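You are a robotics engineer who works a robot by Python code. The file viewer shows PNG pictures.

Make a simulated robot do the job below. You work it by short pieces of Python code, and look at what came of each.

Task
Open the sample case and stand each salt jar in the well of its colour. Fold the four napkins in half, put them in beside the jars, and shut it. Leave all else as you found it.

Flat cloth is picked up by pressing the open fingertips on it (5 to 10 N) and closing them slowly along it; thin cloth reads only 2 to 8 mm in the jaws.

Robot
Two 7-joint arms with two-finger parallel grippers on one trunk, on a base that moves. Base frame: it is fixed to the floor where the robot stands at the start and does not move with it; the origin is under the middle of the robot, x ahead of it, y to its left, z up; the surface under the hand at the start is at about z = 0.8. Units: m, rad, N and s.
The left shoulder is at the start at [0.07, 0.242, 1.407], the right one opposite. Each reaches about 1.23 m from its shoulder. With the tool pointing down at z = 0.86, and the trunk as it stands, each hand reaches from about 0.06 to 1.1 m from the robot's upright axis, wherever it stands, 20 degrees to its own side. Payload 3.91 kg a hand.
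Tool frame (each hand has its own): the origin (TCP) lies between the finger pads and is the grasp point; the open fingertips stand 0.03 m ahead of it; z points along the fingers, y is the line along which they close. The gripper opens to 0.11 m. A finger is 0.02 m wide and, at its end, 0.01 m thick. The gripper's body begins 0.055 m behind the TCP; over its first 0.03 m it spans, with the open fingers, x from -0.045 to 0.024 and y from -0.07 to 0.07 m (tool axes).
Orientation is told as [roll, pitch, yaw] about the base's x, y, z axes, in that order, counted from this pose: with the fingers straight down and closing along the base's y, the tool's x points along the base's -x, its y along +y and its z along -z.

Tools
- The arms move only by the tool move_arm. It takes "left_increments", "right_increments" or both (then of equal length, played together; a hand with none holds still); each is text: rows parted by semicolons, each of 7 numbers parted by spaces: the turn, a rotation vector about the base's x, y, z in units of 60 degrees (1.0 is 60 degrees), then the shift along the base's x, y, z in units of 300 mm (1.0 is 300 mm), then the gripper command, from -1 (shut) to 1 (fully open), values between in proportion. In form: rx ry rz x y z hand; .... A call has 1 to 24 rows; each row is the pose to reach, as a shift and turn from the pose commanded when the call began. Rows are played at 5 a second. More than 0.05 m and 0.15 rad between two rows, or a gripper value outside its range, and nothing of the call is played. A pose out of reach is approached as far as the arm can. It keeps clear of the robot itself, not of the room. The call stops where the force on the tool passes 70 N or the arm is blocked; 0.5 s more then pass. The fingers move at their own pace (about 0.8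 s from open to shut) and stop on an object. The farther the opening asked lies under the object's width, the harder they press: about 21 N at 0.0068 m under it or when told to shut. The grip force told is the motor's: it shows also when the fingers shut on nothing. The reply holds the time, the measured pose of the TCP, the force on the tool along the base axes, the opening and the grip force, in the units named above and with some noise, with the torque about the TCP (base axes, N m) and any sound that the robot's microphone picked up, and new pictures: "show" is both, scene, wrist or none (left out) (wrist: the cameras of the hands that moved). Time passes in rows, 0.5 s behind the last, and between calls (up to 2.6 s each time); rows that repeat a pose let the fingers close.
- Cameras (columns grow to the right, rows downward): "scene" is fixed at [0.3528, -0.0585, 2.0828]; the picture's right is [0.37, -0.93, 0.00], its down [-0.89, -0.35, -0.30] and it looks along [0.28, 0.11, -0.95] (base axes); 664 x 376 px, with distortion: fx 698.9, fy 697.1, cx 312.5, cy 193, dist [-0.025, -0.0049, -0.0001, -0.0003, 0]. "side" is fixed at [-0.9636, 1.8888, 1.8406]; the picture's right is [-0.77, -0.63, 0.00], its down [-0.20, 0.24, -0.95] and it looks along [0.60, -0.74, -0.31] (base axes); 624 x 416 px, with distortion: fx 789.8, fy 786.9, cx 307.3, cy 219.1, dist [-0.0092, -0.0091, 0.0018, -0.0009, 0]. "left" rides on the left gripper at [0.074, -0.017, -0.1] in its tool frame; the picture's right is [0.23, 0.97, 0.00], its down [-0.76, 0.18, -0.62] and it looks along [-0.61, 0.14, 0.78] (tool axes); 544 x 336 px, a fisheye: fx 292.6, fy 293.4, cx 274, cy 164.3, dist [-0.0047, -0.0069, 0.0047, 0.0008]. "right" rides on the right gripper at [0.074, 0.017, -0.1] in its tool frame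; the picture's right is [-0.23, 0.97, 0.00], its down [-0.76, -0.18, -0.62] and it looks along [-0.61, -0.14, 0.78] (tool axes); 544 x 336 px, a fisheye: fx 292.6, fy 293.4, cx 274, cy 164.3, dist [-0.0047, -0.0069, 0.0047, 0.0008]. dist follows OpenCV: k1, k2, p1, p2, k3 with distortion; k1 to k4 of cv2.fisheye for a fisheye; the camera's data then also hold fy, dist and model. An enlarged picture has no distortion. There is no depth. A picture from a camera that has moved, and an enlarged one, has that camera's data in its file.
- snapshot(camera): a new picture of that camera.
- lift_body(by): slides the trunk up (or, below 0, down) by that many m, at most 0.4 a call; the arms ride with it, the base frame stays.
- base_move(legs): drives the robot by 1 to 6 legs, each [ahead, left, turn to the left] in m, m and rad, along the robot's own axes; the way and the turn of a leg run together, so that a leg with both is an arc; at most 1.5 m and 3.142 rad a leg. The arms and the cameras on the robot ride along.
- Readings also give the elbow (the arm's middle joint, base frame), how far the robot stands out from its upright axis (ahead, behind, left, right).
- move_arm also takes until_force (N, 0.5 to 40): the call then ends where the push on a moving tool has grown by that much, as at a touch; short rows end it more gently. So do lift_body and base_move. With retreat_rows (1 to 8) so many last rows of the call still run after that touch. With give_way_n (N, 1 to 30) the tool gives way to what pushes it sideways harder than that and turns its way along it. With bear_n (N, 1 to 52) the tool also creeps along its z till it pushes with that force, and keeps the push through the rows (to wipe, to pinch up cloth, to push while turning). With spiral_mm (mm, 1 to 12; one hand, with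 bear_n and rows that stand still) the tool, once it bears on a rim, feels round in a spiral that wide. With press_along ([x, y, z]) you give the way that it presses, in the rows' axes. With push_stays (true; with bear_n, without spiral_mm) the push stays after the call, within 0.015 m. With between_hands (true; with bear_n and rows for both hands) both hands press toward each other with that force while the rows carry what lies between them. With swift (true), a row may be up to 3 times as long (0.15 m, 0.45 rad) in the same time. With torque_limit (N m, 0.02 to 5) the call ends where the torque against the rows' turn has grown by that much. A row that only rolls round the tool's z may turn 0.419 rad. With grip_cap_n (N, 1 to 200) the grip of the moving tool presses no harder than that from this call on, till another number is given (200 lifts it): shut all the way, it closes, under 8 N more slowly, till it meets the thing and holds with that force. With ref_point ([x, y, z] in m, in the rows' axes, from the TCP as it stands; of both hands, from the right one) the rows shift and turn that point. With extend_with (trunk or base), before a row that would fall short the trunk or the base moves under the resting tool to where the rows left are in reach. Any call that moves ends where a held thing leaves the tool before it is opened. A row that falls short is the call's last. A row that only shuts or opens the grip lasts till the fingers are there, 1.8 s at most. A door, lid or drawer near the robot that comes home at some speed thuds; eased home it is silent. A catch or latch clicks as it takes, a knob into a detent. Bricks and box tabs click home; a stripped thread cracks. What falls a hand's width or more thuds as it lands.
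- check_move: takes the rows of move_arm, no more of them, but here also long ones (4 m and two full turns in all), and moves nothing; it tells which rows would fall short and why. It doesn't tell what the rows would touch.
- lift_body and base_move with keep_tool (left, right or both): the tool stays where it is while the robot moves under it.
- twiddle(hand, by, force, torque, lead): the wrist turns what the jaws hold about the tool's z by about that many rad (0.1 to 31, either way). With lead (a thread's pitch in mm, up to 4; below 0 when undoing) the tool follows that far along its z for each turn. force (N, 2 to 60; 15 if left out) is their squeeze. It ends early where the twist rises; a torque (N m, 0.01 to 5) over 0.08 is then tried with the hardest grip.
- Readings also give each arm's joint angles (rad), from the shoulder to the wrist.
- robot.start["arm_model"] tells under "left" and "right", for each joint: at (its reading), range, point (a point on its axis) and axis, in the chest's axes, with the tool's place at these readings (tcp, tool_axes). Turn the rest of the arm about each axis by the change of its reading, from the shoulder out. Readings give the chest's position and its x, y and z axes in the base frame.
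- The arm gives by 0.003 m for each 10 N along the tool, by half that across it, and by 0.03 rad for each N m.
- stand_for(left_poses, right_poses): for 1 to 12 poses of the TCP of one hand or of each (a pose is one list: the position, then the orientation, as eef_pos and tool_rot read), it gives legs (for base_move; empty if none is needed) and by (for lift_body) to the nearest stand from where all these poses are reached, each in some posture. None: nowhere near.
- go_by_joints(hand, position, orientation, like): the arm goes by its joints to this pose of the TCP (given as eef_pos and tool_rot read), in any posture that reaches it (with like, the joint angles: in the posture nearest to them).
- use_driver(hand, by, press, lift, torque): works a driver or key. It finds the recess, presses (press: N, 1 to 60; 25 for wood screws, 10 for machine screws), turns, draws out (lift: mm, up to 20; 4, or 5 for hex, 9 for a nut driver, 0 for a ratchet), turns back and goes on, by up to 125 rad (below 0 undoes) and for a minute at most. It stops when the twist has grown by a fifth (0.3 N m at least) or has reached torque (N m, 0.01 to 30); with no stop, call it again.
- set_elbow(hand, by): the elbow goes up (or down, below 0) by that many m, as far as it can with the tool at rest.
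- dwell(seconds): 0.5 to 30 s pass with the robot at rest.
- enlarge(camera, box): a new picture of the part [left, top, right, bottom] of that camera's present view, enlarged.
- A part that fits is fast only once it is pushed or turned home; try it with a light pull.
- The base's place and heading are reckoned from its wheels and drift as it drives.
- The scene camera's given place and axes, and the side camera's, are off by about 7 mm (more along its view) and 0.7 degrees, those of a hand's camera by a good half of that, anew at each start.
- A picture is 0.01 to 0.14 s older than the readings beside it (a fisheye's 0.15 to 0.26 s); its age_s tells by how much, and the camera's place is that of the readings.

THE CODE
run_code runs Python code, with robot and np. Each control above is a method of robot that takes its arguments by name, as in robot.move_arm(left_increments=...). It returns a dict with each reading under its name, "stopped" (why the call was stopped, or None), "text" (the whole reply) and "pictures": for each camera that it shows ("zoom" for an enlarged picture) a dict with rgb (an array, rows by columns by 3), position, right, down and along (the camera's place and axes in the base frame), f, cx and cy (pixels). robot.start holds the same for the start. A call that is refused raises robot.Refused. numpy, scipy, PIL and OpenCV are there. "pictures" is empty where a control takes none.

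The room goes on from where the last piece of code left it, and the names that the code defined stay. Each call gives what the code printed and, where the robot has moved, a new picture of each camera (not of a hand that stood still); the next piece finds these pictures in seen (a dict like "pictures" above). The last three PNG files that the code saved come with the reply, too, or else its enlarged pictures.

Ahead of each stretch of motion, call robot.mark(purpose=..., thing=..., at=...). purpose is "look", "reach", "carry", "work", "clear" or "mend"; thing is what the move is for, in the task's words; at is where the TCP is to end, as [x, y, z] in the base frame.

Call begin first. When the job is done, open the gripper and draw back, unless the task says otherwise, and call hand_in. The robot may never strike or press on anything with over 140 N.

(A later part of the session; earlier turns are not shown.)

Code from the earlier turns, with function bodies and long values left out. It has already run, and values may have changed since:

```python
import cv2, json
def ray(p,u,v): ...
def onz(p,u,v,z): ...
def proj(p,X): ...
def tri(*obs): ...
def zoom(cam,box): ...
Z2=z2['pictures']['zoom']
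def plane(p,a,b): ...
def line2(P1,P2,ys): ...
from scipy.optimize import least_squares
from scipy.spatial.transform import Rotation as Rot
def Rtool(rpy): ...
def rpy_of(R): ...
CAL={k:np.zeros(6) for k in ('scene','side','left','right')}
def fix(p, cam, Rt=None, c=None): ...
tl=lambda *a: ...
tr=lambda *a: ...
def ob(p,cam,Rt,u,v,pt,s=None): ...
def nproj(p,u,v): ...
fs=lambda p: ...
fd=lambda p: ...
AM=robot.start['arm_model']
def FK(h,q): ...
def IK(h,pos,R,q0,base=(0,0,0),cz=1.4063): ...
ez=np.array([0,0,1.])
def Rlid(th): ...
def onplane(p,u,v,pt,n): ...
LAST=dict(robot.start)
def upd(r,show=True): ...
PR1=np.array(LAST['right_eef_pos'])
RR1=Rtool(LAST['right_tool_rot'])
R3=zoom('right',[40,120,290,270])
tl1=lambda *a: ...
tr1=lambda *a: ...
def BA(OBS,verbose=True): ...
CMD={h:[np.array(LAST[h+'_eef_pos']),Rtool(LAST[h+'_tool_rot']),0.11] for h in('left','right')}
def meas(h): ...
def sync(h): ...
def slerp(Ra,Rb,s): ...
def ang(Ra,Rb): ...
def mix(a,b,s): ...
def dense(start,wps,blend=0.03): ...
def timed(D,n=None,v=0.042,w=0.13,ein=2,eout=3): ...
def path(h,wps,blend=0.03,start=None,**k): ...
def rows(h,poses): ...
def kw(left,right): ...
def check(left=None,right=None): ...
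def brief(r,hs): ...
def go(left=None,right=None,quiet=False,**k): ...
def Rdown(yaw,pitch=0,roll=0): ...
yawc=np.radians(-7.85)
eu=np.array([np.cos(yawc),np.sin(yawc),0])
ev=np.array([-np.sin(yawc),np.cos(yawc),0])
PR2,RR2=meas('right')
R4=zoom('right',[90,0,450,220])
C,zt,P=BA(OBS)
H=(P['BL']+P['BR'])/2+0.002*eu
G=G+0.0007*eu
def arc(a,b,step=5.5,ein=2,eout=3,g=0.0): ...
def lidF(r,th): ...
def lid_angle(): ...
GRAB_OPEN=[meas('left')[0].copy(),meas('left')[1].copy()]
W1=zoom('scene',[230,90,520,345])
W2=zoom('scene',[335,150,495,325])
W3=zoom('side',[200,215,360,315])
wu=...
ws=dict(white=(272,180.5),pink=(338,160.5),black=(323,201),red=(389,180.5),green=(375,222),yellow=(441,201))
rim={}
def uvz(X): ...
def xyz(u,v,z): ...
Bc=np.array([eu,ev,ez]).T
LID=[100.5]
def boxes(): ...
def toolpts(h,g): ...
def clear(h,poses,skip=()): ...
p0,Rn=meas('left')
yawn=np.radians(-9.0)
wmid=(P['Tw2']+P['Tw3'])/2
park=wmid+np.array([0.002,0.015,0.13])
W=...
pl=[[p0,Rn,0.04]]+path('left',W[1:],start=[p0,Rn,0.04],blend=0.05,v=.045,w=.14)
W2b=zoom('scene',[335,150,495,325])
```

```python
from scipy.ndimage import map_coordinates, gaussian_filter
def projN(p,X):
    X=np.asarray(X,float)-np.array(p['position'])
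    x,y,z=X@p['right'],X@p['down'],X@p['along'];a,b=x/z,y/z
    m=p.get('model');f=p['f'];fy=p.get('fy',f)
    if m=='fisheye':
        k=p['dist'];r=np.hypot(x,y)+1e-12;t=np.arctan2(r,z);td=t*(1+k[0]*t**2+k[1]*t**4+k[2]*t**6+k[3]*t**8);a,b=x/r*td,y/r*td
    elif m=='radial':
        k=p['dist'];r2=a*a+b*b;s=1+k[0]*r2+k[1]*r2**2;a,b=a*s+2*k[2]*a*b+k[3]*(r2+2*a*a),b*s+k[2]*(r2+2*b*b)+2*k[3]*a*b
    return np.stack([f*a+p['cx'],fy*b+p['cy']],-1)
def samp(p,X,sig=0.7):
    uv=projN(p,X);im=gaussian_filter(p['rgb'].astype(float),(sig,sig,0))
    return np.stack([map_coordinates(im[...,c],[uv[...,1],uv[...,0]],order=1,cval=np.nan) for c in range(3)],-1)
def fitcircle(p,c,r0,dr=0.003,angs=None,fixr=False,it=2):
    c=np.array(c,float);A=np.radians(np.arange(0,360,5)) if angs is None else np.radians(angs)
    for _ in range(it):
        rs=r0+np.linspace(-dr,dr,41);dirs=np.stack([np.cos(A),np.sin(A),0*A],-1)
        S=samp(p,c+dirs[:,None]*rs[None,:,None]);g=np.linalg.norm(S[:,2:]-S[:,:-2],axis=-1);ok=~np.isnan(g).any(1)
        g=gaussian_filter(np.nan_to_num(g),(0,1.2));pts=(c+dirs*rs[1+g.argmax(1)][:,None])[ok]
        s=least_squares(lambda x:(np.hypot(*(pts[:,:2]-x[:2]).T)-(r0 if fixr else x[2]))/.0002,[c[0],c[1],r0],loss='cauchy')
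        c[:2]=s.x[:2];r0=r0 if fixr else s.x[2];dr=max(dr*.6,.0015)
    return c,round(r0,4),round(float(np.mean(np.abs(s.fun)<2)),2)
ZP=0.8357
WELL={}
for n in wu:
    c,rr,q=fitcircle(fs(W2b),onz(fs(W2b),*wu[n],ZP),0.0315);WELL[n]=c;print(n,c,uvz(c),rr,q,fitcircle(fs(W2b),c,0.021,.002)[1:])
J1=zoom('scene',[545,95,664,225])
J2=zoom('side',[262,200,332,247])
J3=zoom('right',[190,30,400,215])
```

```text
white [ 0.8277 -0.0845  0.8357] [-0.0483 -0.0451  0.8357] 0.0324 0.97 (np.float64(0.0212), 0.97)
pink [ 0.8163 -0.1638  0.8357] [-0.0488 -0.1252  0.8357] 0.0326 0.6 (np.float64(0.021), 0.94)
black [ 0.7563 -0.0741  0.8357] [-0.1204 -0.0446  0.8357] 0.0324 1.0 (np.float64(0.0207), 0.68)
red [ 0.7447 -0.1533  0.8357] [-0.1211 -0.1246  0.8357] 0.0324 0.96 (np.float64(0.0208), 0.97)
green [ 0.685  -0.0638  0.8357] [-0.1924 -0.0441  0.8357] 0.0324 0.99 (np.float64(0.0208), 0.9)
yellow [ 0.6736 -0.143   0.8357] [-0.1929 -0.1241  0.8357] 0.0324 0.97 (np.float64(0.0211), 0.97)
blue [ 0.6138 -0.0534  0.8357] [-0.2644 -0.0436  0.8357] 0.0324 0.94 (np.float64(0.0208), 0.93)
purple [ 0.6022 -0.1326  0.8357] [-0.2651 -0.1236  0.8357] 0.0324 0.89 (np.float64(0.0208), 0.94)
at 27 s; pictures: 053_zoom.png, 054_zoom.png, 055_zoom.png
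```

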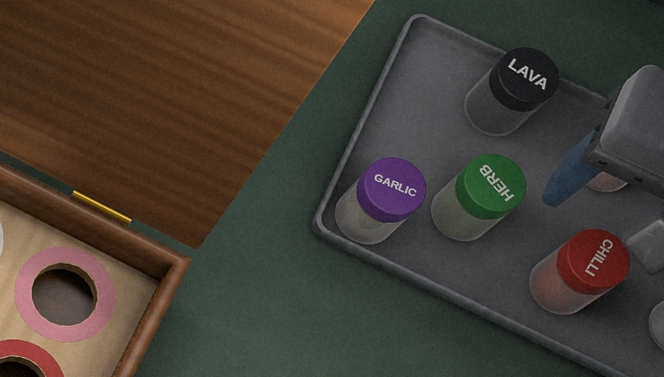

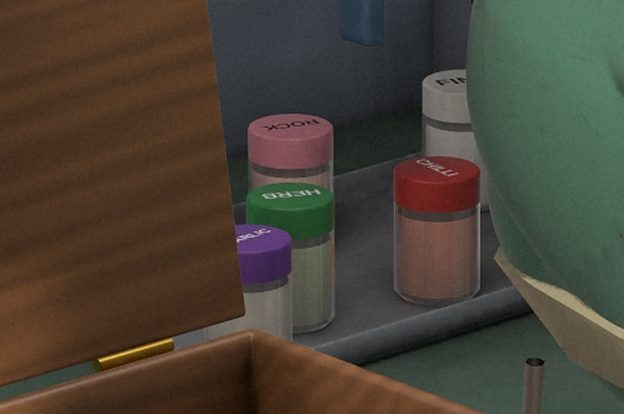

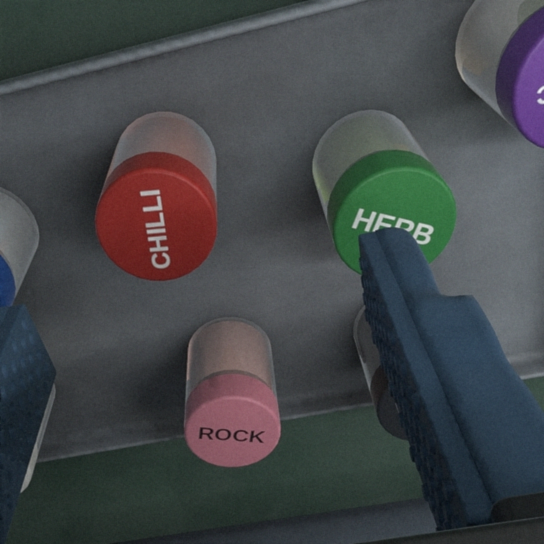

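```python
ZJ=0.864
fr=lambda p,R:fix(p,'right',R)
def farangs(p,c,half=100):
    d=np.array(c)-p['position'];a=np.degrees(np.arctan2(d[1],d[0]));return np.arange(a-half,a+half,4)
def fitcap(p,c0,z=ZJ,fixr=True,dr=0.004,r0=0.019):
    c=np.array([c0[0],c0[1],z]);return fitcircle(p,c,r0,dr,angs=farangs(p,c),fixr=fixr,it=3)
JAR={}
for n,col in dict(garlic='purple',herb='green',lava='black',chilli='red',rock='pink').items():
    a=fitcap(fs(J1 if n!='rock' else Z2),P['J'+n]);b=fitcap(fr(R4,RR2),P['J'+n]);print(n,a,b,fitcap(fr(R4,RR2),P['J'+n],fixr=False)[1]);JAR[col]=a[0]
for n,uv in dict(blue=(149,313),yellow=(92,348)).items():
    b=fitcap(fr(R4,RR2),onz(fr(R4,RR2),*uv,ZJ));print(n,b);JAR[n]=b[0]
print('yellow other view',fitcap(fr(R3,RR1),JAR['yellow']))
print('white',onz(fd(J2),463,80,ZJ),'check red',onz(fd(J2),437,168,ZJ),'pink',onz(fd(J2),291,125,ZJ))
```

```text
garlic (array([ 0.9514, -0.3367,  0.864 ]), 0.019, 0.84) (array([ 0.9509, -0.3366,  0.864 ]), 0.019, 0.82) 0.0198
herb (array([ 0.9764, -0.3961,  0.864 ]), 0.019, 0.7) (array([ 0.9759, -0.3957,  0.864 ]), 0.019, 0.54) 0.0198
lava (array([ 1.0572, -0.3984,  0.864 ]), 0.019, 0.66) (array([ 1.0569, -0.399 ,  0.864 ]), 0.019, 0.42) 0.0182
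chilli (array([ 0.9495, -0.4694,  0.864 ]), 0.019, 0.58) (array([ 0.9497, -0.4695,  0.864 ]), 0.019, 0.76) 0.0195
rock (array([ 1.0441, -0.475 ,  0.864 ]), 0.019, 0.92) (array([ 1.0443, -0.4761,  0.864 ]), 0.019, 0.58) 0.0198
blue (array([ 0.9488, -0.5492,  0.864 ]), 0.019, 0.64)
yellow (array([ 0.9587, -0.6073,  0.864 ]), 0.019, 0.66)
yellow other view (array([ 0.9579, -0.6054,  0.864 ]), 0.019, 0.52)
white [ 1.0257 -0.5837  0.864 ] check red [ 0.9483 -0.469   0.864 ] pink [ 1.0425 -0.4761  0.864 ]
at 27 s; pictures: none, as the robot has not moved
```

```python
JAR['red']=np.array([0.9496,-0.4695,ZJ]);JAR['white']=np.array([1.027,-0.584,ZJ])
Rj=Rdown(yawc);ZG=0.872
def at(p,z): return np.array([p[0],p[1],z])
g=at(JAR['red'],ZG)
pr=path('right',[(at(g,0.925),Rj,0.056),(g,Rj,0.056)],blend=0.02,v=0.03)
pr+=[[g,Rj,0.056],[g,Rj,0.0]]
robot.mark(purpose='reach',thing='red salt jar',at=g.tolist())
r=go(right=pr,grip_cap_n=12)
Hd=zoom('right',[170,0,370,180])
```

```text
t 30.0 stopped: None
  right pos [0.9481, -0.469, 0.8733] rot [0.002, -0.005, -0.129] F [0.0, 0.1, 0.3] T [0.04, -0.06, 0.0] w 0.0389 gf 10.7 
    q [0.635, 0.726, -0.585, 1.272, 0.883, -1.571, 0.213] elbow [0.438, -0.48, 1.089]
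  > right joints allow a turn about the tool's z of: [3.84, -3.316]
at 30 s; pictures: scene, right, side, 057_zoom.png
```

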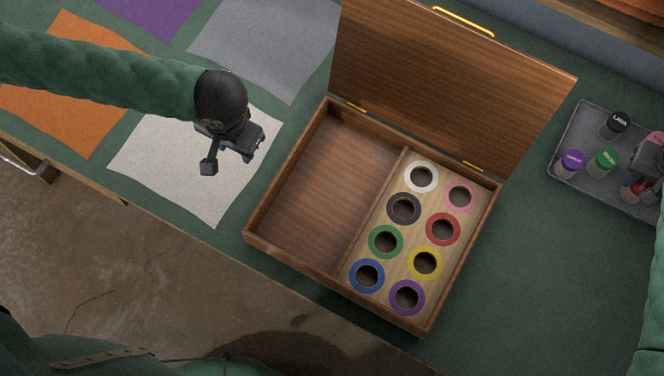

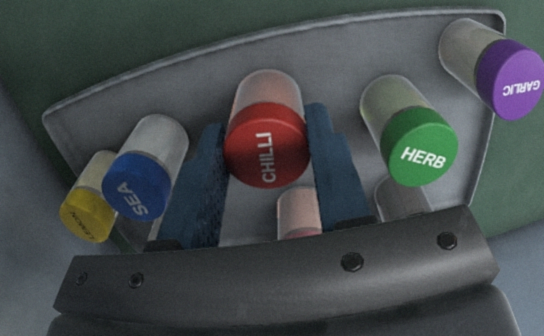

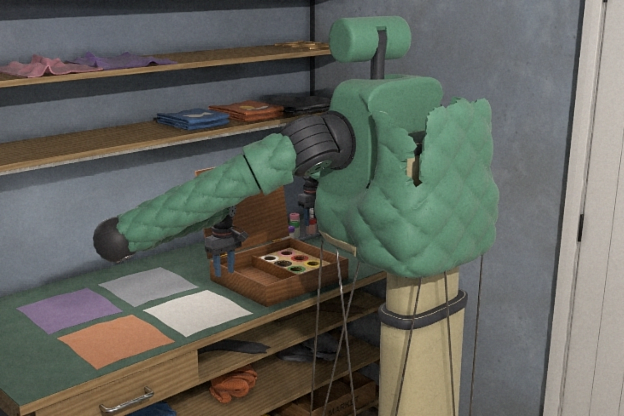

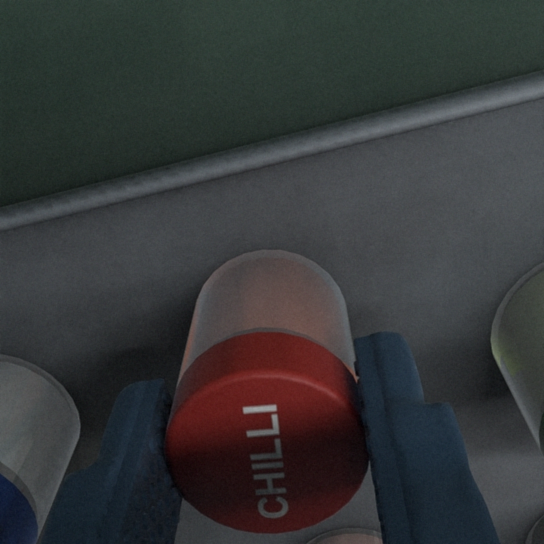

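```python
def inhand(pic,ztop):
    p,R=meas('right');q=fr(pic,R)
    c,rr,ql=fitcircle(q,at(p,ztop),0.0197,0.004,angs=farangs(q,p,70),fixr=True,it=3)
    return R.T@(c-p),ql
pg,Rg_r=meas('right')
print(inhand(Hd,ZJ),inhand(Hd,ZJ+.002))
q=fr(Hd,Rg_r)
print('bottom',fitcircle(q,at(pg,0.806),0.019,0.004,angs=farangs(q,pg,60)+180,fixr=True,it=3),pg)
full=seen['right'];q=fr(full,Rg_r)
for n in('purple','green','blue','yellow'): print(n,JAR[n],fitcap(q,JAR[n],r0=0.0197))
ZC=0.962;ZH=0.913
def carry_path(col,off=np.zeros(3),R=None):
    R=Rj if R is None else R
    p0,R0_,g0=CMD['right'];w=WELL[col]+off;a=uvz(p0);b=uvz(w)
    W=[(at(p0,ZC),R0_,0.0)]
    # stay right of the lid until in front of it
    um=min(-0.085,b[0]);vm=-0.30
    if a[1]>vm: W.append((xyz(a[0]-0.04,vm,ZC),R0_,0.0))
    W.append((xyz(-0.085 if b[0]>-0.1 else max(um,-0.11),vm+(0.02 if b[0]>-0.1 else 0),ZC),slerp(R0_,R,.7),0.0))
    if b[0]>-0.07: W.append((xyz(-0.075,min(b[1],-0.15),ZC),R,0.0))
    W+=[(at(w,ZC-0.004),R,0.0),(at(w,ZH),R,0.0)]
    return path('right',W,blend=0.045,v=0.045)
pr=carry_path('red');clear('right',pr);print(len(pr));print(np.array([uvz(p[0]) for p in pr]).round(3))
```

```text
(array([-0.0005, -0.0003,  0.0093]), 1.0) (array([0.0014, 0.0001, 0.0073]), 0.94)
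bottom (array([ 0.9487, -0.4692,  0.806 ]), 0.019, 0.97) [ 0.9481 -0.469   0.8733]
purple [ 0.9514 -0.3367  0.864 ] (array([ 0.95  , -0.3387,  0.864 ]), 0.0197, 0.85)
green [ 0.9764 -0.3961  0.864 ] (array([ 0.9748, -0.3982,  0.864 ]), 0.0197, 0.76)
blue [ 0.9488 -0.5492  0.864 ] (array([ 0.949, -0.548,  0.864]), 0.0197, 0.68)
yellow [ 0.9587 -0.6073  0.864 ] (array([ 0.9572, -0.6053,  0.864 ]), 0.0197, 0.54)
right {'caseR': (0.04, 14, [-0.01, -0.011, 0.03])}
15
[[ 0.125 -0.41   0.886]
 [ 0.125 -0.41   0.919]
 [ 0.11  -0.403  0.956]
 [ 0.073 -0.385  0.962]
 [ 0.034 -0.368  0.962]
 [-0.004 -0.35   0.962]
 [-0.042 -0.332  0.962]
 [-0.08  -0.313  0.962]
 [-0.107 -0.281  0.962]
 [-0.114 -0.24   0.961]
 [-0.116 -0.198  0.96 ]
 [-0.119 -0.156  0.958]
 [-0.121 -0.125  0.943]
 [-0.121 -0.125  0.921]
 [-0.121 -0.125  0.913]]
at 30 s; pictures: none, as the robot has not moved
```

```python
robot.mark(purpose='carry',thing='red salt jar',at=at(WELL['red'],0.875).tolist())
r=go(right=pr)
def hover_look(col,off):
    p,R=meas('right');pic=zoom('right',[150,0,390,170]);q=fr(pic,R)
    jb=p+R@(off+np.array([0,0,0.058]))
    A=farangs(q,p,75)+180
    w,_,ql=fitcircle(q,WELL[col],0.0324,0.004,angs=A,fixr=True,it=3)
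    w2,_,ql2=fitcircle(q,w,0.021,0.002,angs=farangs(q,p,40)+180,fixr=True,it=2)
    b,_,ql3=fitcircle(q,jb,0.019,0.003,angs=farangs(q,p,60)+180,fixr=True,it=3)
    print('ring',w,ql,'hole',w2,ql2,'scene',WELL[col],'\njar bottom by model',jb,'seen',b,ql3,'cap',inhand(pic,p[2]-off[2]))
    return w,jb,ql,pic
off=np.array([-0.0005,-0.0003,0.0093])
w,jb,ql,pic=hover_look('red',off)
```

```text
t 31.8 stopped: stopped in row 7 (right hand): the arm was blocked; the commanded pose is now the measured one
  right pos [0.8497, -0.4031, 0.9646] rot [-0.002, -0.009, -0.129] F [-0.1, 0.0, -0.8] T [0.0, 0.0, 0.0] w 0.0389 gf 10.1 
    q [0.49, 0.869, -0.513, 1.712, 0.967, -1.717, 0.45] elbow [0.358, -0.529, 1.102]
  > right joints allow a turn about the tool's z of: [2.793, -3.491]
  > the right forearm leant on something, up to 27 N
  > stops so far: 1
  > stopped in row 7 (right hand): the arm was blocked; the commanded pose is now the measured one
numpy/_core/fromnumeric.py:3860: RuntimeWarning: Mean of empty slice.
  return _methods._mean(a, axis=axis, dtype=dtype,
numpy/_core/_methods.py:144: RuntimeWarning: invalid value encountered in scalar divide
  ret = ret.dtype.type(ret / rcount)
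ring [ 0.7447 -0.1533  0.8357] nan hole [ 0.7447 -0.1533  0.8357] nan scene [ 0.7447 -0.1533  0.8357] 
jar bottom by model [ 0.8507 -0.4037  0.8973] seen [ 0.8503 -0.4037  0.8973] 0.97 cap (array([-0.0004, -0.0004,  0.0093]), 0.97)
at 32 s; pictures: scene, right, side, 060_zoom.png
```

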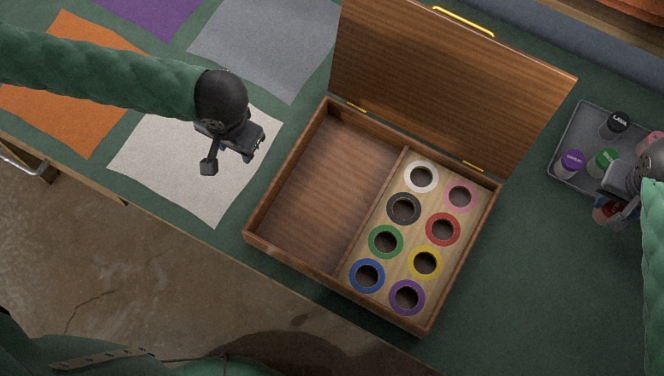

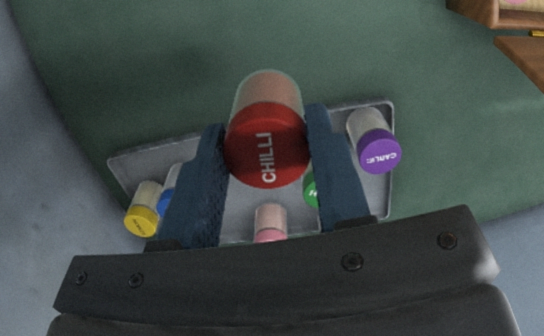

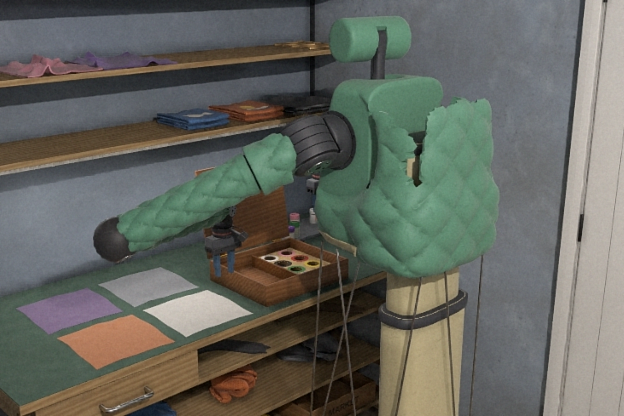

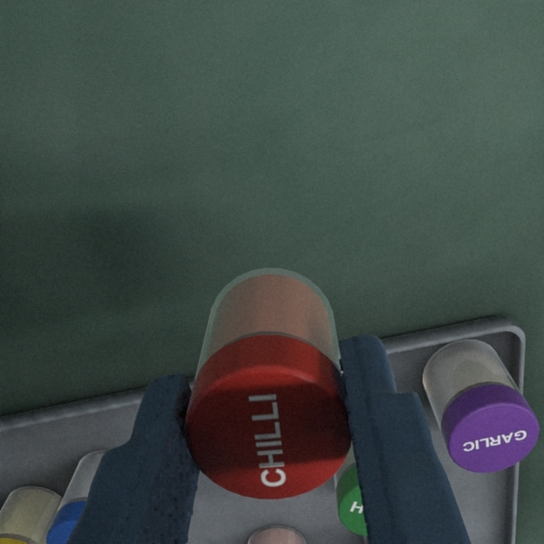

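```python
print(r['text'])
print('elbow uv',uvz(LAST['right_elbow']),'wall v',uvz([1.1637,-0.7357,1])[1],uvz([0.79,-0.6646,1])[1])
def base_now(): 
    c=np.array(LAST['chest position']);A=np.array(LAST['chest axes']).T;return c,A
def IKc(h,pos,R,q0,c,Rc,wq=0.1):
    rg=np.array(AM[h]['range']);q0=np.clip(q0,rg[:,0]+1e-3,rg[:,1]-1e-3)
    def f(q):
        p,Rq,_=FK(h,q)
        return np.concatenate([(Rc@p+c-pos)*100,Rot.from_matrix(Rc@Rq@R.T).as_rotvec()*30,(q-q0)*wq])
    s=least_squares(f,q0,bounds=(rg[:,0],rg[:,1]));p,Rq,pts=FK(h,s.x)
    return s.x,np.linalg.norm(s.fun[:6])/100,Rc@pts[3]+c,Rc@pts[5]+c
def sim(h,poses,q,c=None,Rc=None):
    if c is None: c,Rc=base_now()
    out=[]
    for p,R,_ in poses:
        q,e,el,w=IKc(h,p,R,np.array(q),c,Rc);out.append((q,e,el,w))
    return out
o=sim('right',path('right',[([0.9387,-0.4495,0.9713],Rj,.07)],start=[PR1,RR1,.07],n=10),[0.424,0.557,-0.384,1.881,0.724,-2.011,0.538]);print('pred',o[-1][0],o[-1][2],'true [0.668, 0.777, -0.56, 1.436, 0.932, -1.716, 0.302] [0.435, -0.502, 1.113]')
o=sim('right',path('right',[([0.9481,-0.469,0.8733],Rj,.07)],start=[PR2,RR2,.07],n=5),[0.668, 0.777, -0.56, 1.436, 0.932, -1.716, 0.302]);print('pred',o[-1][0],o[-1][2],'true [0.635, 0.726, -0.585, 1.272, 0.883, -1.571, 0.213] [0.438, -0.48, 1.089]')
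o=sim('right',pr,[0.635, 0.726, -0.585, 1.272, 0.883, -1.571, 0.213])
for x in o: print(x[0].round(2),x[2].round(3),uvz(x[2]).round(3))
```

```text
t: 31.8
left_eef_pos: [0.7285, 0.2412, 0.9302]
left_tool_rot: [-0.009, -0.002, -0.143]
left_force: [0.1, -0.1, 0.0]
left_ft_torque: [0.0, 0.01, 0.0]
left_grip_width: 0.0399
left_grip_force: 0.0
left_joint angles: [0.897, 0.876, -1.421, 2.176, 1.002, -1.492, 1.262]
left_elbow: [0.606, 0.729, 1.178]
right_eef_pos: [0.8497, -0.4031, 0.9646]
right_tool_rot: [-0.002, -0.009, -0.129]
right_force: [-0.1, 0.0, -0.8]
right_ft_torque: [0.0, 0.0, 0.0]
right_grip_width: 0.0389
right_grip_force: 10.1
right_joint angles: [0.49, 0.869, -0.513, 1.712, 0.967, -1.717, 0.45]
right_elbow: [0.358, -0.529, 1.102]
right joints allow a turn about the tool's z of: [2.793, -3.491]
the right forearm leant on something, up to 27 N
trunk travel left (down, up): [-0.852, 0.088]
robot x, y, heading: [0.1664, 0.1425, -0.117]
stands out: [0.8, 0.27, 0.72, 0.74]
chest position: [0.1786, 0.1405, 1.4065]
chest axes: [[0.9928, -0.1192, -0.0082], [0.1192, 0.9929, 0.0006], [0.008, -0.0016, 1.0]]
stops so far: 1
stopped in row 7 (right hand): the arm was blocked; the commanded pose is now the measured one
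elbow uv [-0.4529 -0.5496  1.102 ] wall v -0.6443125433458279 -0.6249188069507498
pred [ 0.6073  0.6428 -0.355   1.3961  0.748  -1.8185  0.1933] [ 0.4474 -0.4519  1.0653] true [0.668, 0.777, -0.56, 1.436, 0.932, -1.716, 0.302] [0.435, -0.502, 1.113]
pred [ 0.6563  0.7072 -0.6027  1.2248  0.8783 -1.566   0.2036] [ 0.4482 -0.4737  1.0894] true [0.635, 0.726, -0.585, 1.272, 0.883, -1.571, 0.213] [0.438, -0.48, 1.089]
[ 0.66  0.71 -0.59  1.24  0.88 -1.59  0.21] [ 0.449 -0.475  1.092] [-0.37  -0.484  1.092]
[ 0.68  0.73 -0.58  1.28  0.89 -1.63  0.22] [ 0.449 -0.483  1.102] [-0.369 -0.492  1.102]
[ 0.67  0.76 -0.57  1.37  0.92 -1.69  0.27] [ 0.438 -0.496  1.109] [-0.378 -0.506  1.109]
[ 0.6   0.8  -0.54  1.5   0.94 -1.71  0.34] [ 0.408 -0.508  1.103] [-0.406 -0.522  1.103]
[ 0.53  0.83 -0.53  1.62  0.95 -1.72  0.41] [ 0.379 -0.518  1.099] [-0.434 -0.536  1.099]
[ 0.47  0.86 -0.51  1.73  0.97 -1.73  0.47] [ 0.351 -0.527  1.096] [-0.46  -0.548  1.096]
[ 0.4   0.89 -0.5   1.83  0.97 -1.73  0.54] [ 0.325 -0.534  1.095] [-0.484 -0.559  1.095]
[ 0.34  0.92 -0.48  1.93  0.97 -1.73  0.6 ] [ 0.302 -0.54   1.095] [-0.507 -0.568  1.095]
[ 0.31  0.91 -0.5   2.01  0.96 -1.74  0.67] [ 0.295 -0.535  1.087] [-0.515 -0.565  1.087]
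[ 0.33  0.85 -0.53  2.04  0.92 -1.78  0.73] [ 0.31  -0.518  1.069] [-0.502 -0.545  1.069]
[ 0.36  0.79 -0.57  2.05  0.89 -1.82  0.78] [ 0.329 -0.496  1.05 ] [-0.486 -0.521  1.05 ]
[ 0.39  0.73 -0.62  2.06  0.85 -1.85  0.83] [ 0.349 -0.472  1.032] [-0.469 -0.494  1.032]
[ 0.39  0.68 -0.66  2.05  0.81 -1.85  0.85] [ 0.359 -0.452  1.018] [-0.462 -0.473  1.018]
[ 0.37  0.68 -0.67  2.02  0.79 -1.82  0.84] [ 0.353 -0.45   1.013] [-0.468 -0.472  1.013]
[ 0.37  0.68 -0.68  2.01  0.78 -1.81  0.83] [ 0.351 -0.449  1.012] [-0.471 -0.471  1.012]
at 32 s; pictures: none, as the robot has not moved
```

```python
c,Rc=base_now();lft=Rc[:,1].copy();lft[2]=0
Rp=Rdown(yawc,pitch=np.radians(-18));print(Rp[:,2])
for sh in (0.10,0.13):
    q=np.array(LAST['right_joint angles']);p,R=meas('right')
    for s in np.linspace(0,sh,5): q,e,el,w=IKc('right',p,R,q,c+lft*s,Rc)
    print('shift',sh,uvz(el),q)
    cur=[p,R,0]
    for col in('red','yellow','blue','white','pink','green','purple','black'):
        Rr=Rj if col=='red' else Rp
        pre=[] if col=='red' else path('right',[(xyz(-.1,-.3,ZC),Rr,0),(at(JAR[col],ZC),Rr,0),(at(JAR[col],ZG),Rr,0),(at(JAR[col],ZC),Rr,0)],start=cur)
        ps=pre+path('right',[(xyz(-.1,-.3,ZC),Rr,0),(at(WELL[col],ZC),Rr,0),(at(WELL[col],ZG),Rr,0),(at(WELL[col],ZC),Rr,0)],start=pre[-1] if pre else cur)
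        o=sim('right',ps,q,c+lft*sh,Rc);q=o[-1][0];cur=ps[-1]
        print(col,'err',round(max(x[1] for x in o),4),'elbow v min',round(min(uvz(x[2])[1] for x in o),3),'z min',round(min(x[2][2] for x in o),3),'j4 min',round(min(x[0][3] for x in o),2),'j6 min',round(min(x[0][5] for x in o),2))
```

```text
[ 0.3061 -0.0422 -0.9511]
shift 0.1 [-0.4705 -0.475   1.1272] [ 0.4833  0.9382 -0.4744  1.5812  1.0134 -1.6566  0.2925]
red err 0.0 elbow v min -0.509 z min 1.05 j4 min 1.62 j6 min -1.79
yellow err 0.0 elbow v min -0.53 z min 1.065 j4 min 0.95 j6 min -1.76
blue err 0.0 elbow v min -0.529 z min 1.025 j4 min 1.13 j6 min -1.67
white err 0.0 elbow v min -0.527 z min 1.002 j4 min 0.74 j6 min -1.65
pink err 0.0 elbow v min -0.52 z min 1.02 j4 min 0.98 j6 min -1.64
green err 0.0 elbow v min -0.519 z min 1.005 j4 min 1.34 j6 min -1.69
purple err 0.0 elbow v min -0.52 z min 1.021 j4 min 1.49 j6 min -1.67
black err 0.0 elbow v min -0.518 z min 0.993 j4 min 1.09 j6 min -1.69
shift 0.13 [-0.4758 -0.4522  1.135 ] [ 0.4803  0.959  -0.4622  1.5441  1.0275 -1.64    0.2462]
red err 0.0 elbow v min -0.489 z min 1.064 j4 min 1.58 j6 min -1.76
yellow err 0.0 elbow v min -0.509 z min 1.084 j4 min 0.86 j6 min -1.73
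blue err 0.0 elbow v min -0.508 z min 1.045 j4 min 1.07 j6 min -1.62
white err 0.0 elbow v min -0.506 z min 1.011 j4 min 0.63 j6 min -1.63
pink err 0.0 elbow v min -0.498 z min 1.03 j4 min 0.92 j6 min -1.61
green err 0.0 elbow v min -0.496 z min 1.018 j4 min 1.31 j6 min -1.65
purple err 0.0 elbow v min -0.496 z min 1.036 j4 min 1.46 j6 min -1.63
black err 0.0 elbow v min -0.495 z min 1.0 j4 min 1.05 j6 min -1.66
at 32 s; pictures: none, as the robot has not moved
```

```python
FTa=zoom('scene',[180,90,320,190]);PLa,RLa=meas('left');La=robot.snapshot(camera='left')['pictures']['left']
robot.mark(purpose='mend',thing='red salt jar',at=LAST['right_eef_pos'])
r=upd(robot.base_move(legs=[[0.0,0.14,0.0]],keep_tool='both'))
FTb=zoom('scene',[180,90,320,190]);PLb,RLb=meas('left')
print(uvz(LAST['right_elbow']))
```

```text
t: 35.2
left_eef_pos: [0.7285, 0.2415, 0.9302]
left_tool_rot: [-0.007, -0.002, -0.141]
left_force: [0.0, -0.1, -0.1]
left_ft_torque: [0.01, 0.0, -0.01]
left_grip_width: 0.0399
left_grip_force: 0.0
left_joint angles: [0.908, 0.604, -1.438, 2.096, 0.967, -1.604, 1.415]
left_elbow: [0.682, 0.746, 1.124]
right_eef_pos: [0.8518, -0.402, 0.965]
right_tool_rot: [-0.002, -0.009, -0.127]
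right_force: [0.2, 0.0, -0.8]
right_ft_torque: [0.0, 0.03, 0.0]
right_grip_width: 0.0389
right_grip_force: 10.0
right_joint angles: [0.459, 0.984, -0.442, 1.569, 1.04, -1.635, 0.248]
right_elbow: [0.342, -0.426, 1.142]
the right forearm leant on something, up to 6 N
trunk travel left (down, up): [-0.852, 0.088]
robot x, y, heading: [0.1854, 0.2814, -0.118]
stands out: [0.79, 0.27, 0.6, 0.78]
chest position: [0.1953, 0.2767, 1.4063]
chest axes: [[0.9931, -0.1166, -0.0082], [0.1166, 0.9932, 0.002], [0.008, -0.003, 1.0]]
stops so far: 1
[-0.4828 -0.4497  1.142 ]
at 35 s; pictures: scene, side, 062_zoom.png, 065_zoom.png
```

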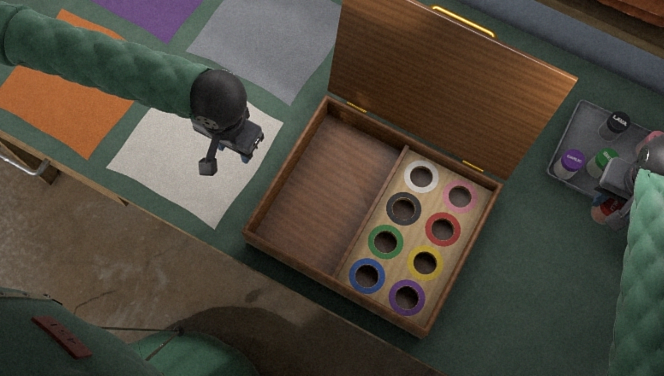

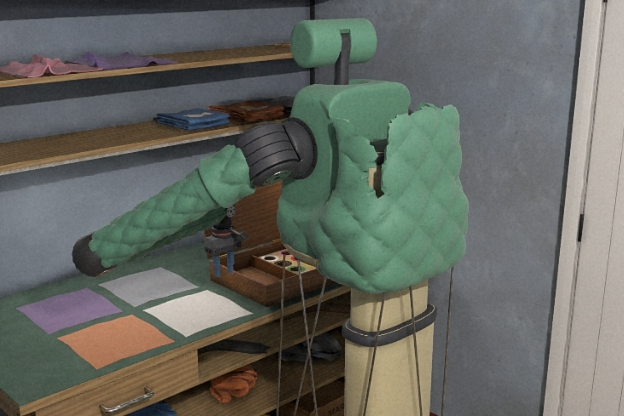

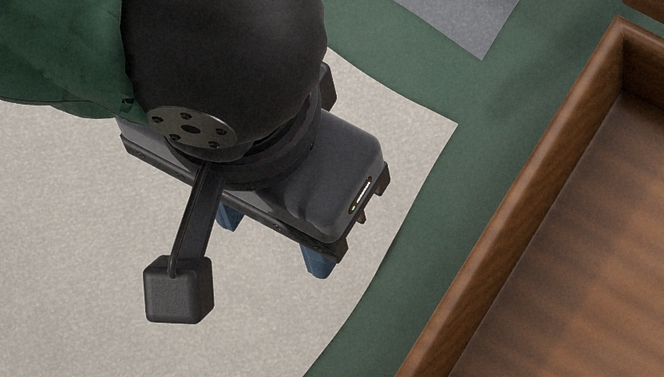

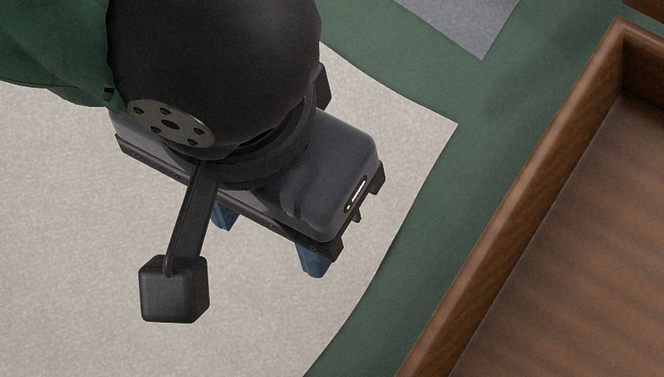

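```python
sync('left');sync('right')
# drift seen at the left hand (scene camera) 
a=FTa['rgb'][215:330,135:340].astype(np.float32).mean(2);res=cv2.matchTemplate(FTb['rgb'][200:345,120:355].astype(np.float32).mean(2),a,cv2.TM_CCOEFF_NORMED)
k=np.unravel_index(res.argmax(),res.shape);sh=np.array([k[1]-15,k[0]-15]);print('px',sh)
d_true=onz(fs(FTb),250+sh[0],270+sh[1],0.97)-onz(fs(FTa),250,270,0.97)
print('left drift (told - map)',(PLb-PLa)-d_true,'at',PLb)
Rn_=zoom('right',[90,70,430,260]);p,R=meas('right');q=fr(Rn_,R)
for n in('purple','yellow'):
    c_=fitcap(q,JAR[n],r0=0.0197);print(n,c_,c_[0]-JAR[n])
Rw=zoom('right',[400,0,544,110])
```

```text
px [-5 -1]
left drift (told - map) [ 0.0004 -0.002   0.    ] at [0.7285 0.2415 0.9302]
purple (array([ 0.9504, -0.3404,  0.864 ]), 0.0197, 0.74) [-0.001  -0.0037  0.    ]
yellow (array([ 0.9575, -0.6084,  0.864 ]), 0.0197, 0.82) [-0.0012 -0.0011  0.    ]
at 35 s; pictures: 067_zoom.png, 068_zoom.png
```

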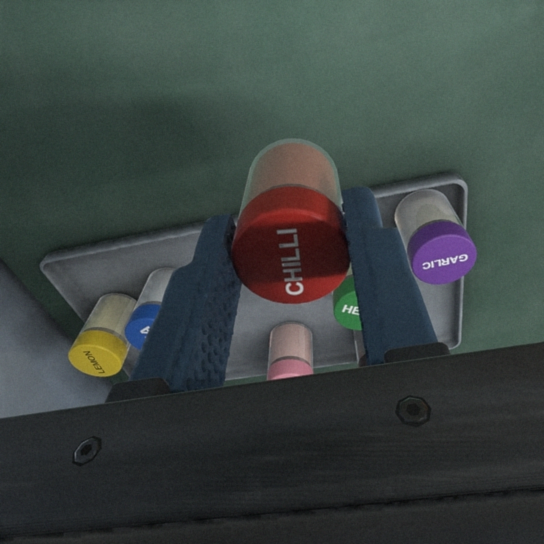

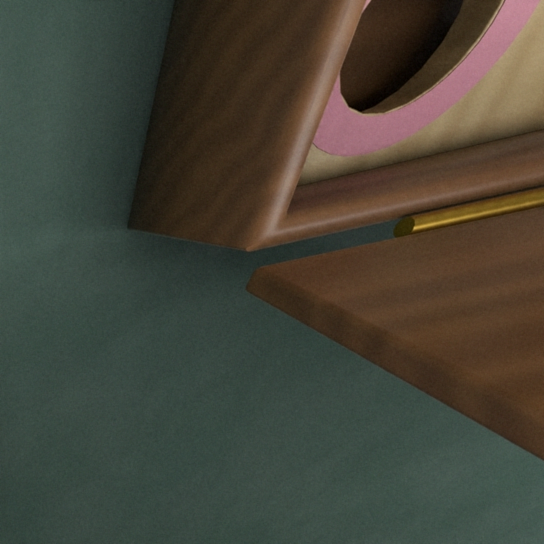

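```python
D=np.array([-0.0004,-0.002,0])
for dct in (P,WELL,JAR,rim):
    for k in dct: dct[k]=dct[k]+D
H=H+D;G=G+D;GRAB_OPEN[0]=GRAB_OPEN[0]+D
for k in('scene','side'): CAL[k]=CAL[k].copy();CAL[k][:3]+=D
def elbow_check(h,poses):
    o=sim(h,poses,LAST[h+'_joint angles']);E=np.array([uvz(x[2]) for x in o]);Q=np.array([x[0] for x in o])
    Rl=Rlid(np.radians(LID[0]));side=-1 if h=='right' else 1;cl=9
    for x in o:
        for s in np.linspace(0,1,15):
            X=x[3]+(x[2]-x[3])*s;c_,Rb,hs=boxes()['lid'];qq=np.abs((X-c_)@Rb)-hs;cl=min(cl,np.linalg.norm(np.maximum(qq,0))-(0.055+0.03*s))
    out=dict(err=round(max(x[1] for x in o),4),elb_vmin=E[:,1].min().round(3),elb_zmin=E[:,2].min().round(3),j4min=Q[:,3].min().round(2),j6min=Q[:,5].min().round(2),forearm_lid=round(cl,3))
    print(h,{k:float(v) for k,v in out.items()});return out
w=WELL['red']
pr=path('right',[(xyz(-0.09,-0.29,ZC),Rj,0.0),(at(w,ZC-0.004),Rj,0.0),(at(w,ZH),Rj,0.0)],blend=0.045,v=0.042)
clear('right',pr);e=elbow_check('right',pr)
if e['elb_vmin']>-0.51:
    robot.mark(purpose='carry',thing='red salt jar',at=at(WELL['red'],0.875).tolist())
    r=go(right=pr)
    w,jb,ql,pic=hover_look('red',off)
```

```text
right {'caseR': (0.04, 10, [-0.01, -0.011, 0.03])}
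right {'err': 0.0, 'elb_vmin': -0.474, 'elb_zmin': 1.071, 'j4min': 1.57, 'j6min': -1.72, 'forearm_lid': 0.1}
t 37.8 stopped: None
  right pos [0.7437, -0.1554, 0.9131] rot [0.0, 0.0, -0.136] F [0.1, 0.0, -0.8] T [0.0, 0.01, 0.01] w 0.0389 gf 10.3 
    q [0.26, 0.902, -0.534, 2.016, 0.902, -1.677, 0.695] elbow [0.298, -0.392, 1.077]
  > right joints allow a turn about the tool's z of: [2.618, -3.84]
  > stops so far: 1
ring [ 0.7454 -0.1553  0.8357] 1.0 hole [ 0.7451 -0.155   0.8357] 1.0 scene [ 0.7443 -0.1553  0.8357] 
jar bottom by model [ 0.7442 -0.1558  0.8458] seen [ 0.7437 -0.1557  0.8458] 0.97 cap (array([-0.0004, -0.0002,  0.0093]), 0.97)
at 38 s; pictures: scene, right, side, 070_zoom.png
```

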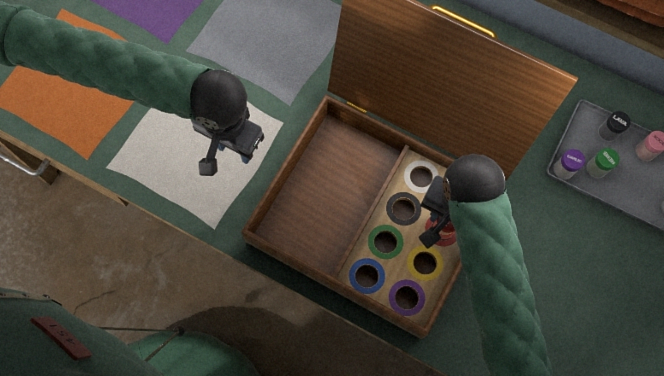

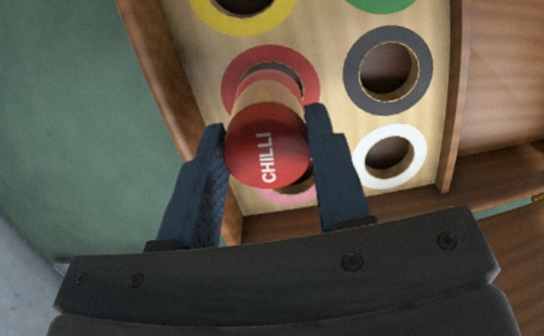

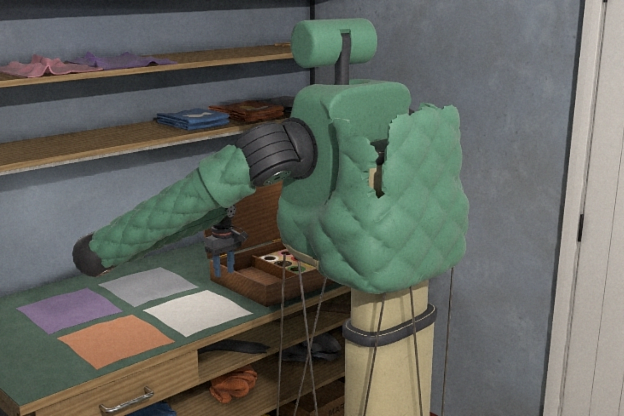

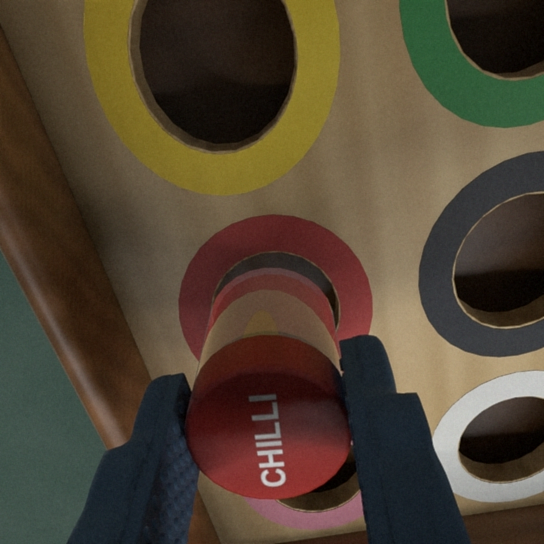

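```python
p,R=meas('right');q=fr(seen['right'],R)
for n in('black','white'): print(n,fitcircle(q,WELL[n],0.0324,.003)[0]-WELL[n])
def insert(corr,zend):
    p0,R,_=CMD['right'];a=p0+np.array([corr[0],corr[1],0])
    ps=[[at(a,p0[2]-0.004),R,0.0]]+[[at(a,z),R,0.0] for z in np.linspace(p0[2]-0.004,zend,9)[1:]]
    return go(right=ps,until_force=5)
r=insert([0.001,0.0005],0.869)
```

```text
black [-0.     -0.0009  0.    ]
white [-0.001  -0.0006  0.    ]
t 40.1 stopped: stopped in row 9 (right hand): the force on the tool changed by as much as was asked; the commanded pose now lies on the row's line, as far along as the tool got
  right pos [0.7453, -0.1548, 0.8772] rot [0.0, 0.002, -0.136] F [0.0, -0.3, -0.4] T [0.01, -0.01, 0.0] w 0.0389 gf 10.7 
    q [0.243, 0.881, -0.557, 1.969, 0.864, -1.63, 0.675] elbow [0.294, -0.384, 1.066]
  > right joints allow a turn about the tool's z of: [2.967, -3.84]
  > stops so far: 1
  > stopped in row 9 (right hand): the force on the tool changed by as much as was asked; the commanded pose now lies on the row's line, as far along as the tool got
at 40 s; pictures: scene, right, side
```

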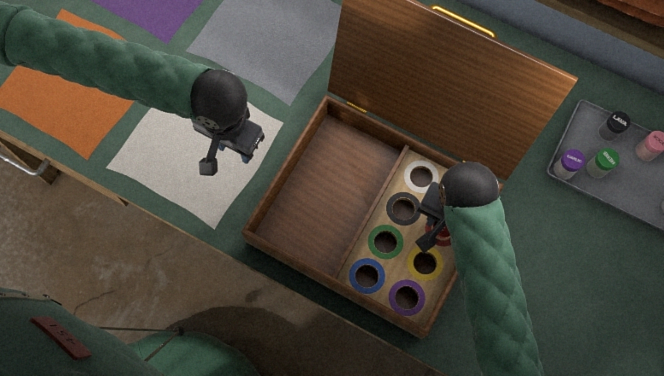

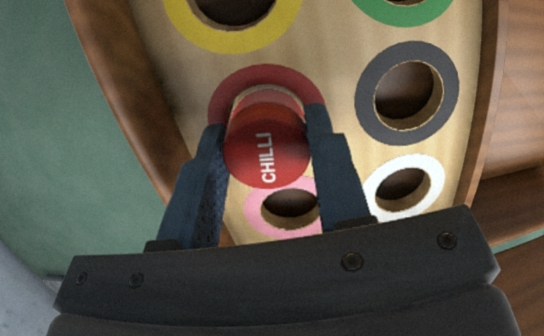

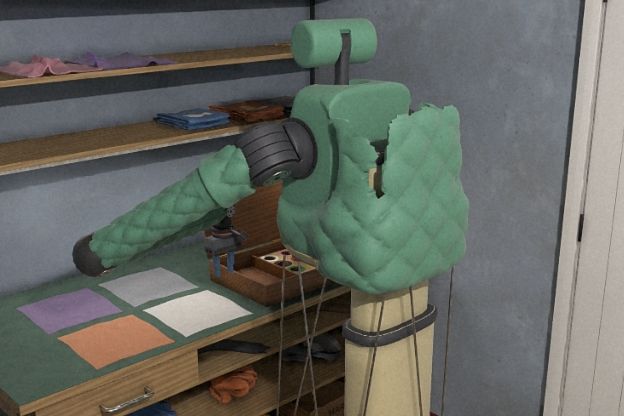

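```python
PITCH=np.radians(-18)
def Rjar(yawdeg): return Rdown(np.radians(yawdeg),pitch=PITCH)
Rw_=Rdown(yawc,pitch=PITCH)
def fetch_path(col,yawdeg,gw=0.055):
    p0,R0_,_=CMD['right'];R=Rjar(yawdeg);a=uvz(p0)
    g=at(JAR[col],0.857)-0.015*R[:,2]
    W=[(at(p0,0.935),R0_,0.053)]
    if a[0]>-0.08: W.append((xyz(-0.085,min(a[1]-0.05,-0.17),0.94),R0_,0.053))
    W+=[(xyz(min(max(a[0],-0.12),-0.09),-0.295,0.94),slerp(R0_,R,.4),gw)]
    if uvz(g)[1]>-0.31: W.append((xyz(0.03,-0.305,0.938),R,gw))
    W+=[(at(g,0.935),R,gw),(g,R,gw)]
    ps=[[p0,R0_,0.053]]+path('right',W,start=[p0,R0_,0.053],blend=0.04,v=0.046,ein=1)
    return ps+[[g,R,0.0]],g
def fetch(col,yawdeg,prev,gw=0.055):
    ps,g=fetch_path(col,yawdeg,gw);clear('right',ps[2:]);e=elbow_check('right',ps)
    assert e['elb_vmin']>-0.515 and e['err']<0.001 and e['forearm_lid']>0.015 and len(ps)<=26,len(ps)
    k=next(i for i,p in enumerate(ps) if p[0][2]>0.925)+1
    if len(ps)>24:
        robot.mark(purpose='clear',thing=prev+' salt jar',at=ps[k-1][0].tolist());r=go(right=ps[:k],quiet=True);assert not r['stopped'];ps=ps[k:]
    robot.mark(purpose='reach',thing=col+' salt jar',at=g.tolist())
    r=go(right=ps);assert not r['stopped']
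    return grip_look(col)
def grip_look(col):
    p,R=meas('right');pic=zoom('right',[170,20,370,200]);q=fr(pic,R)
    c0=at(p+0.015*R[:,2],ZJ)
    c,_,ql=fitcircle(q,c0,0.0197,0.004,angs=farangs(q,c0,70),fixr=True,it=3)
    b,_,qb=fitcircle(q,at(c,0.806),0.019,0.003,angs=farangs(q,c0,60)+180,fixr=True,it=3)
    print('cap',c,ql,'bottom',b,qb,'map',JAR[col],'in tool',R.T@(c-p))
    return dict(col=col,cap=R.T@(c-p),bot=R.T@(at(c,0.806)-p),R=R)
ps,g=fetch_path('green',-25);print(len(ps));clear('right',ps[2:]);elbow_check('right',ps);check(right=ps[:24])
print(np.array([uvz(p[0]) for p in ps]).round(3))
```

```text
16
right {'table': (0.04, 13, [0.01, -0.0, 0.03]), 'caseR': (0.03, 0, [0.01, -0.038, 0.03])}
right {'err': 0.0, 'elb_vmin': -0.487, 'elb_zmin': 1.061, 'j4min': 1.29, 'j6min': -1.68, 'forearm_lid': 0.071}
0 16 every row is in reach
[[-0.12  -0.124  0.877]
 [-0.12  -0.124  0.903]
 [-0.12  -0.146  0.934]
 [-0.12  -0.188  0.937]
 [-0.12  -0.231  0.938]
 [-0.118 -0.273  0.939]
 [-0.087 -0.299  0.939]
 [-0.045 -0.306  0.939]
 [-0.003 -0.312  0.938]
 [ 0.039 -0.318  0.937]
 [ 0.081 -0.324  0.936]
 [ 0.122 -0.33   0.931]
 [ 0.137 -0.332  0.901]
 [ 0.137 -0.332  0.879]
 [ 0.137 -0.332  0.871]
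 [ 0.137 -0.332  0.871]]
at 40 s; pictures: scene, side
```

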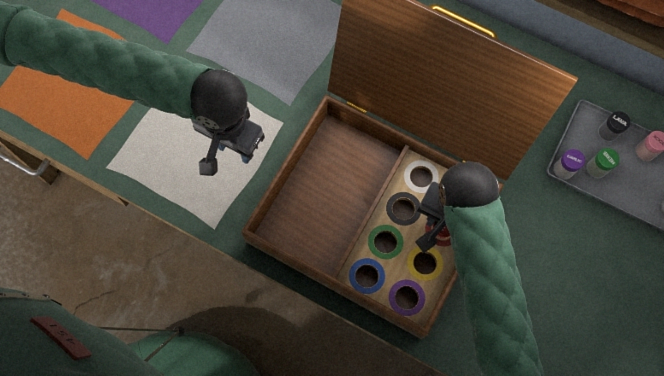

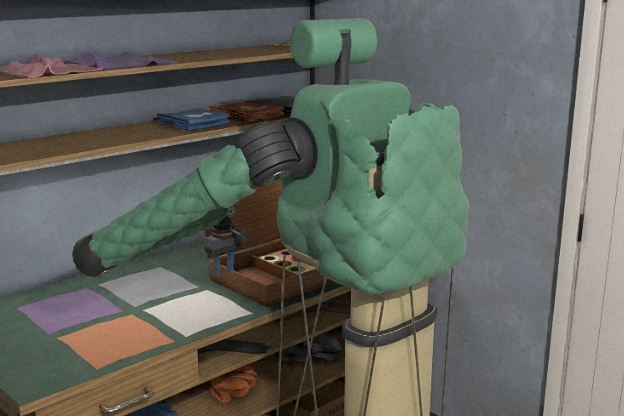

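```python
def fetch_path(col,yawdeg,gw=0.055):
    p0,R0_,_=CMD['right'];R=Rjar(yawdeg);a=uvz(p0);ZT=0.948
    g=at(JAR[col],0.857)-0.015*R[:,2]
    W=[(at(p0,ZT),R0_,0.053)]
    if a[0]>-0.08: W.append((xyz(-0.085,min(a[1]-0.05,-0.17),ZT),R0_,0.053))
    W+=[(xyz(min(max(a[0],-0.12),-0.09),-0.295,ZT),slerp(R0_,R,.4),gw)]
    if uvz(g)[1]>-0.31: W.append((xyz(0.03,-0.305,ZT),R,gw))
    W+=[(at(g,ZT),R,gw),(g,R,gw)]
    ps=[[p0,R0_,0.053]]+path('right',W,start=[p0,R0_,0.053],blend=0.035,v=0.044,ein=2)
    return ps+[[g,R,0.0]],g
HJ=fetch('green',-25,'red')
```

```text
right {'table': (0.04, 14, [0.01, -0.0, 0.03]), 'caseR': (0.024, 0, [-0.01, -0.038, 0.03])}
right {'err': 0.0, 'elb_vmin': -0.49, 'elb_zmin': 1.061, 'j4min': 1.29, 'j6min': -1.7, 'forearm_lid': 0.071}
t 46.0 stopped: None
  right pos [0.9717, -0.3959, 0.8707] rot [0.002, -0.318, -0.435] F [0.2, 0.2, 0.7] T [0.01, -0.05, 0.04] w 0.0389 gf 10.2 
    q [0.518, 0.768, -0.466, 1.33, 0.717, -1.295, 0.485] elbow [0.409, -0.356, 1.075]
  > right joints allow a turn about the tool's z of: [3.84, -3.665]
  > stops so far: 1
cap [ 0.9761 -0.3981  0.864 ] 0.94 bottom [ 0.9766 -0.3984  0.806 ] 1.0 map [ 0.976  -0.3981  0.864 ] in tool [-0.0026 -0.0002  0.0079]
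at 46 s; pictures: scene, right, side, 077_zoom.png
```

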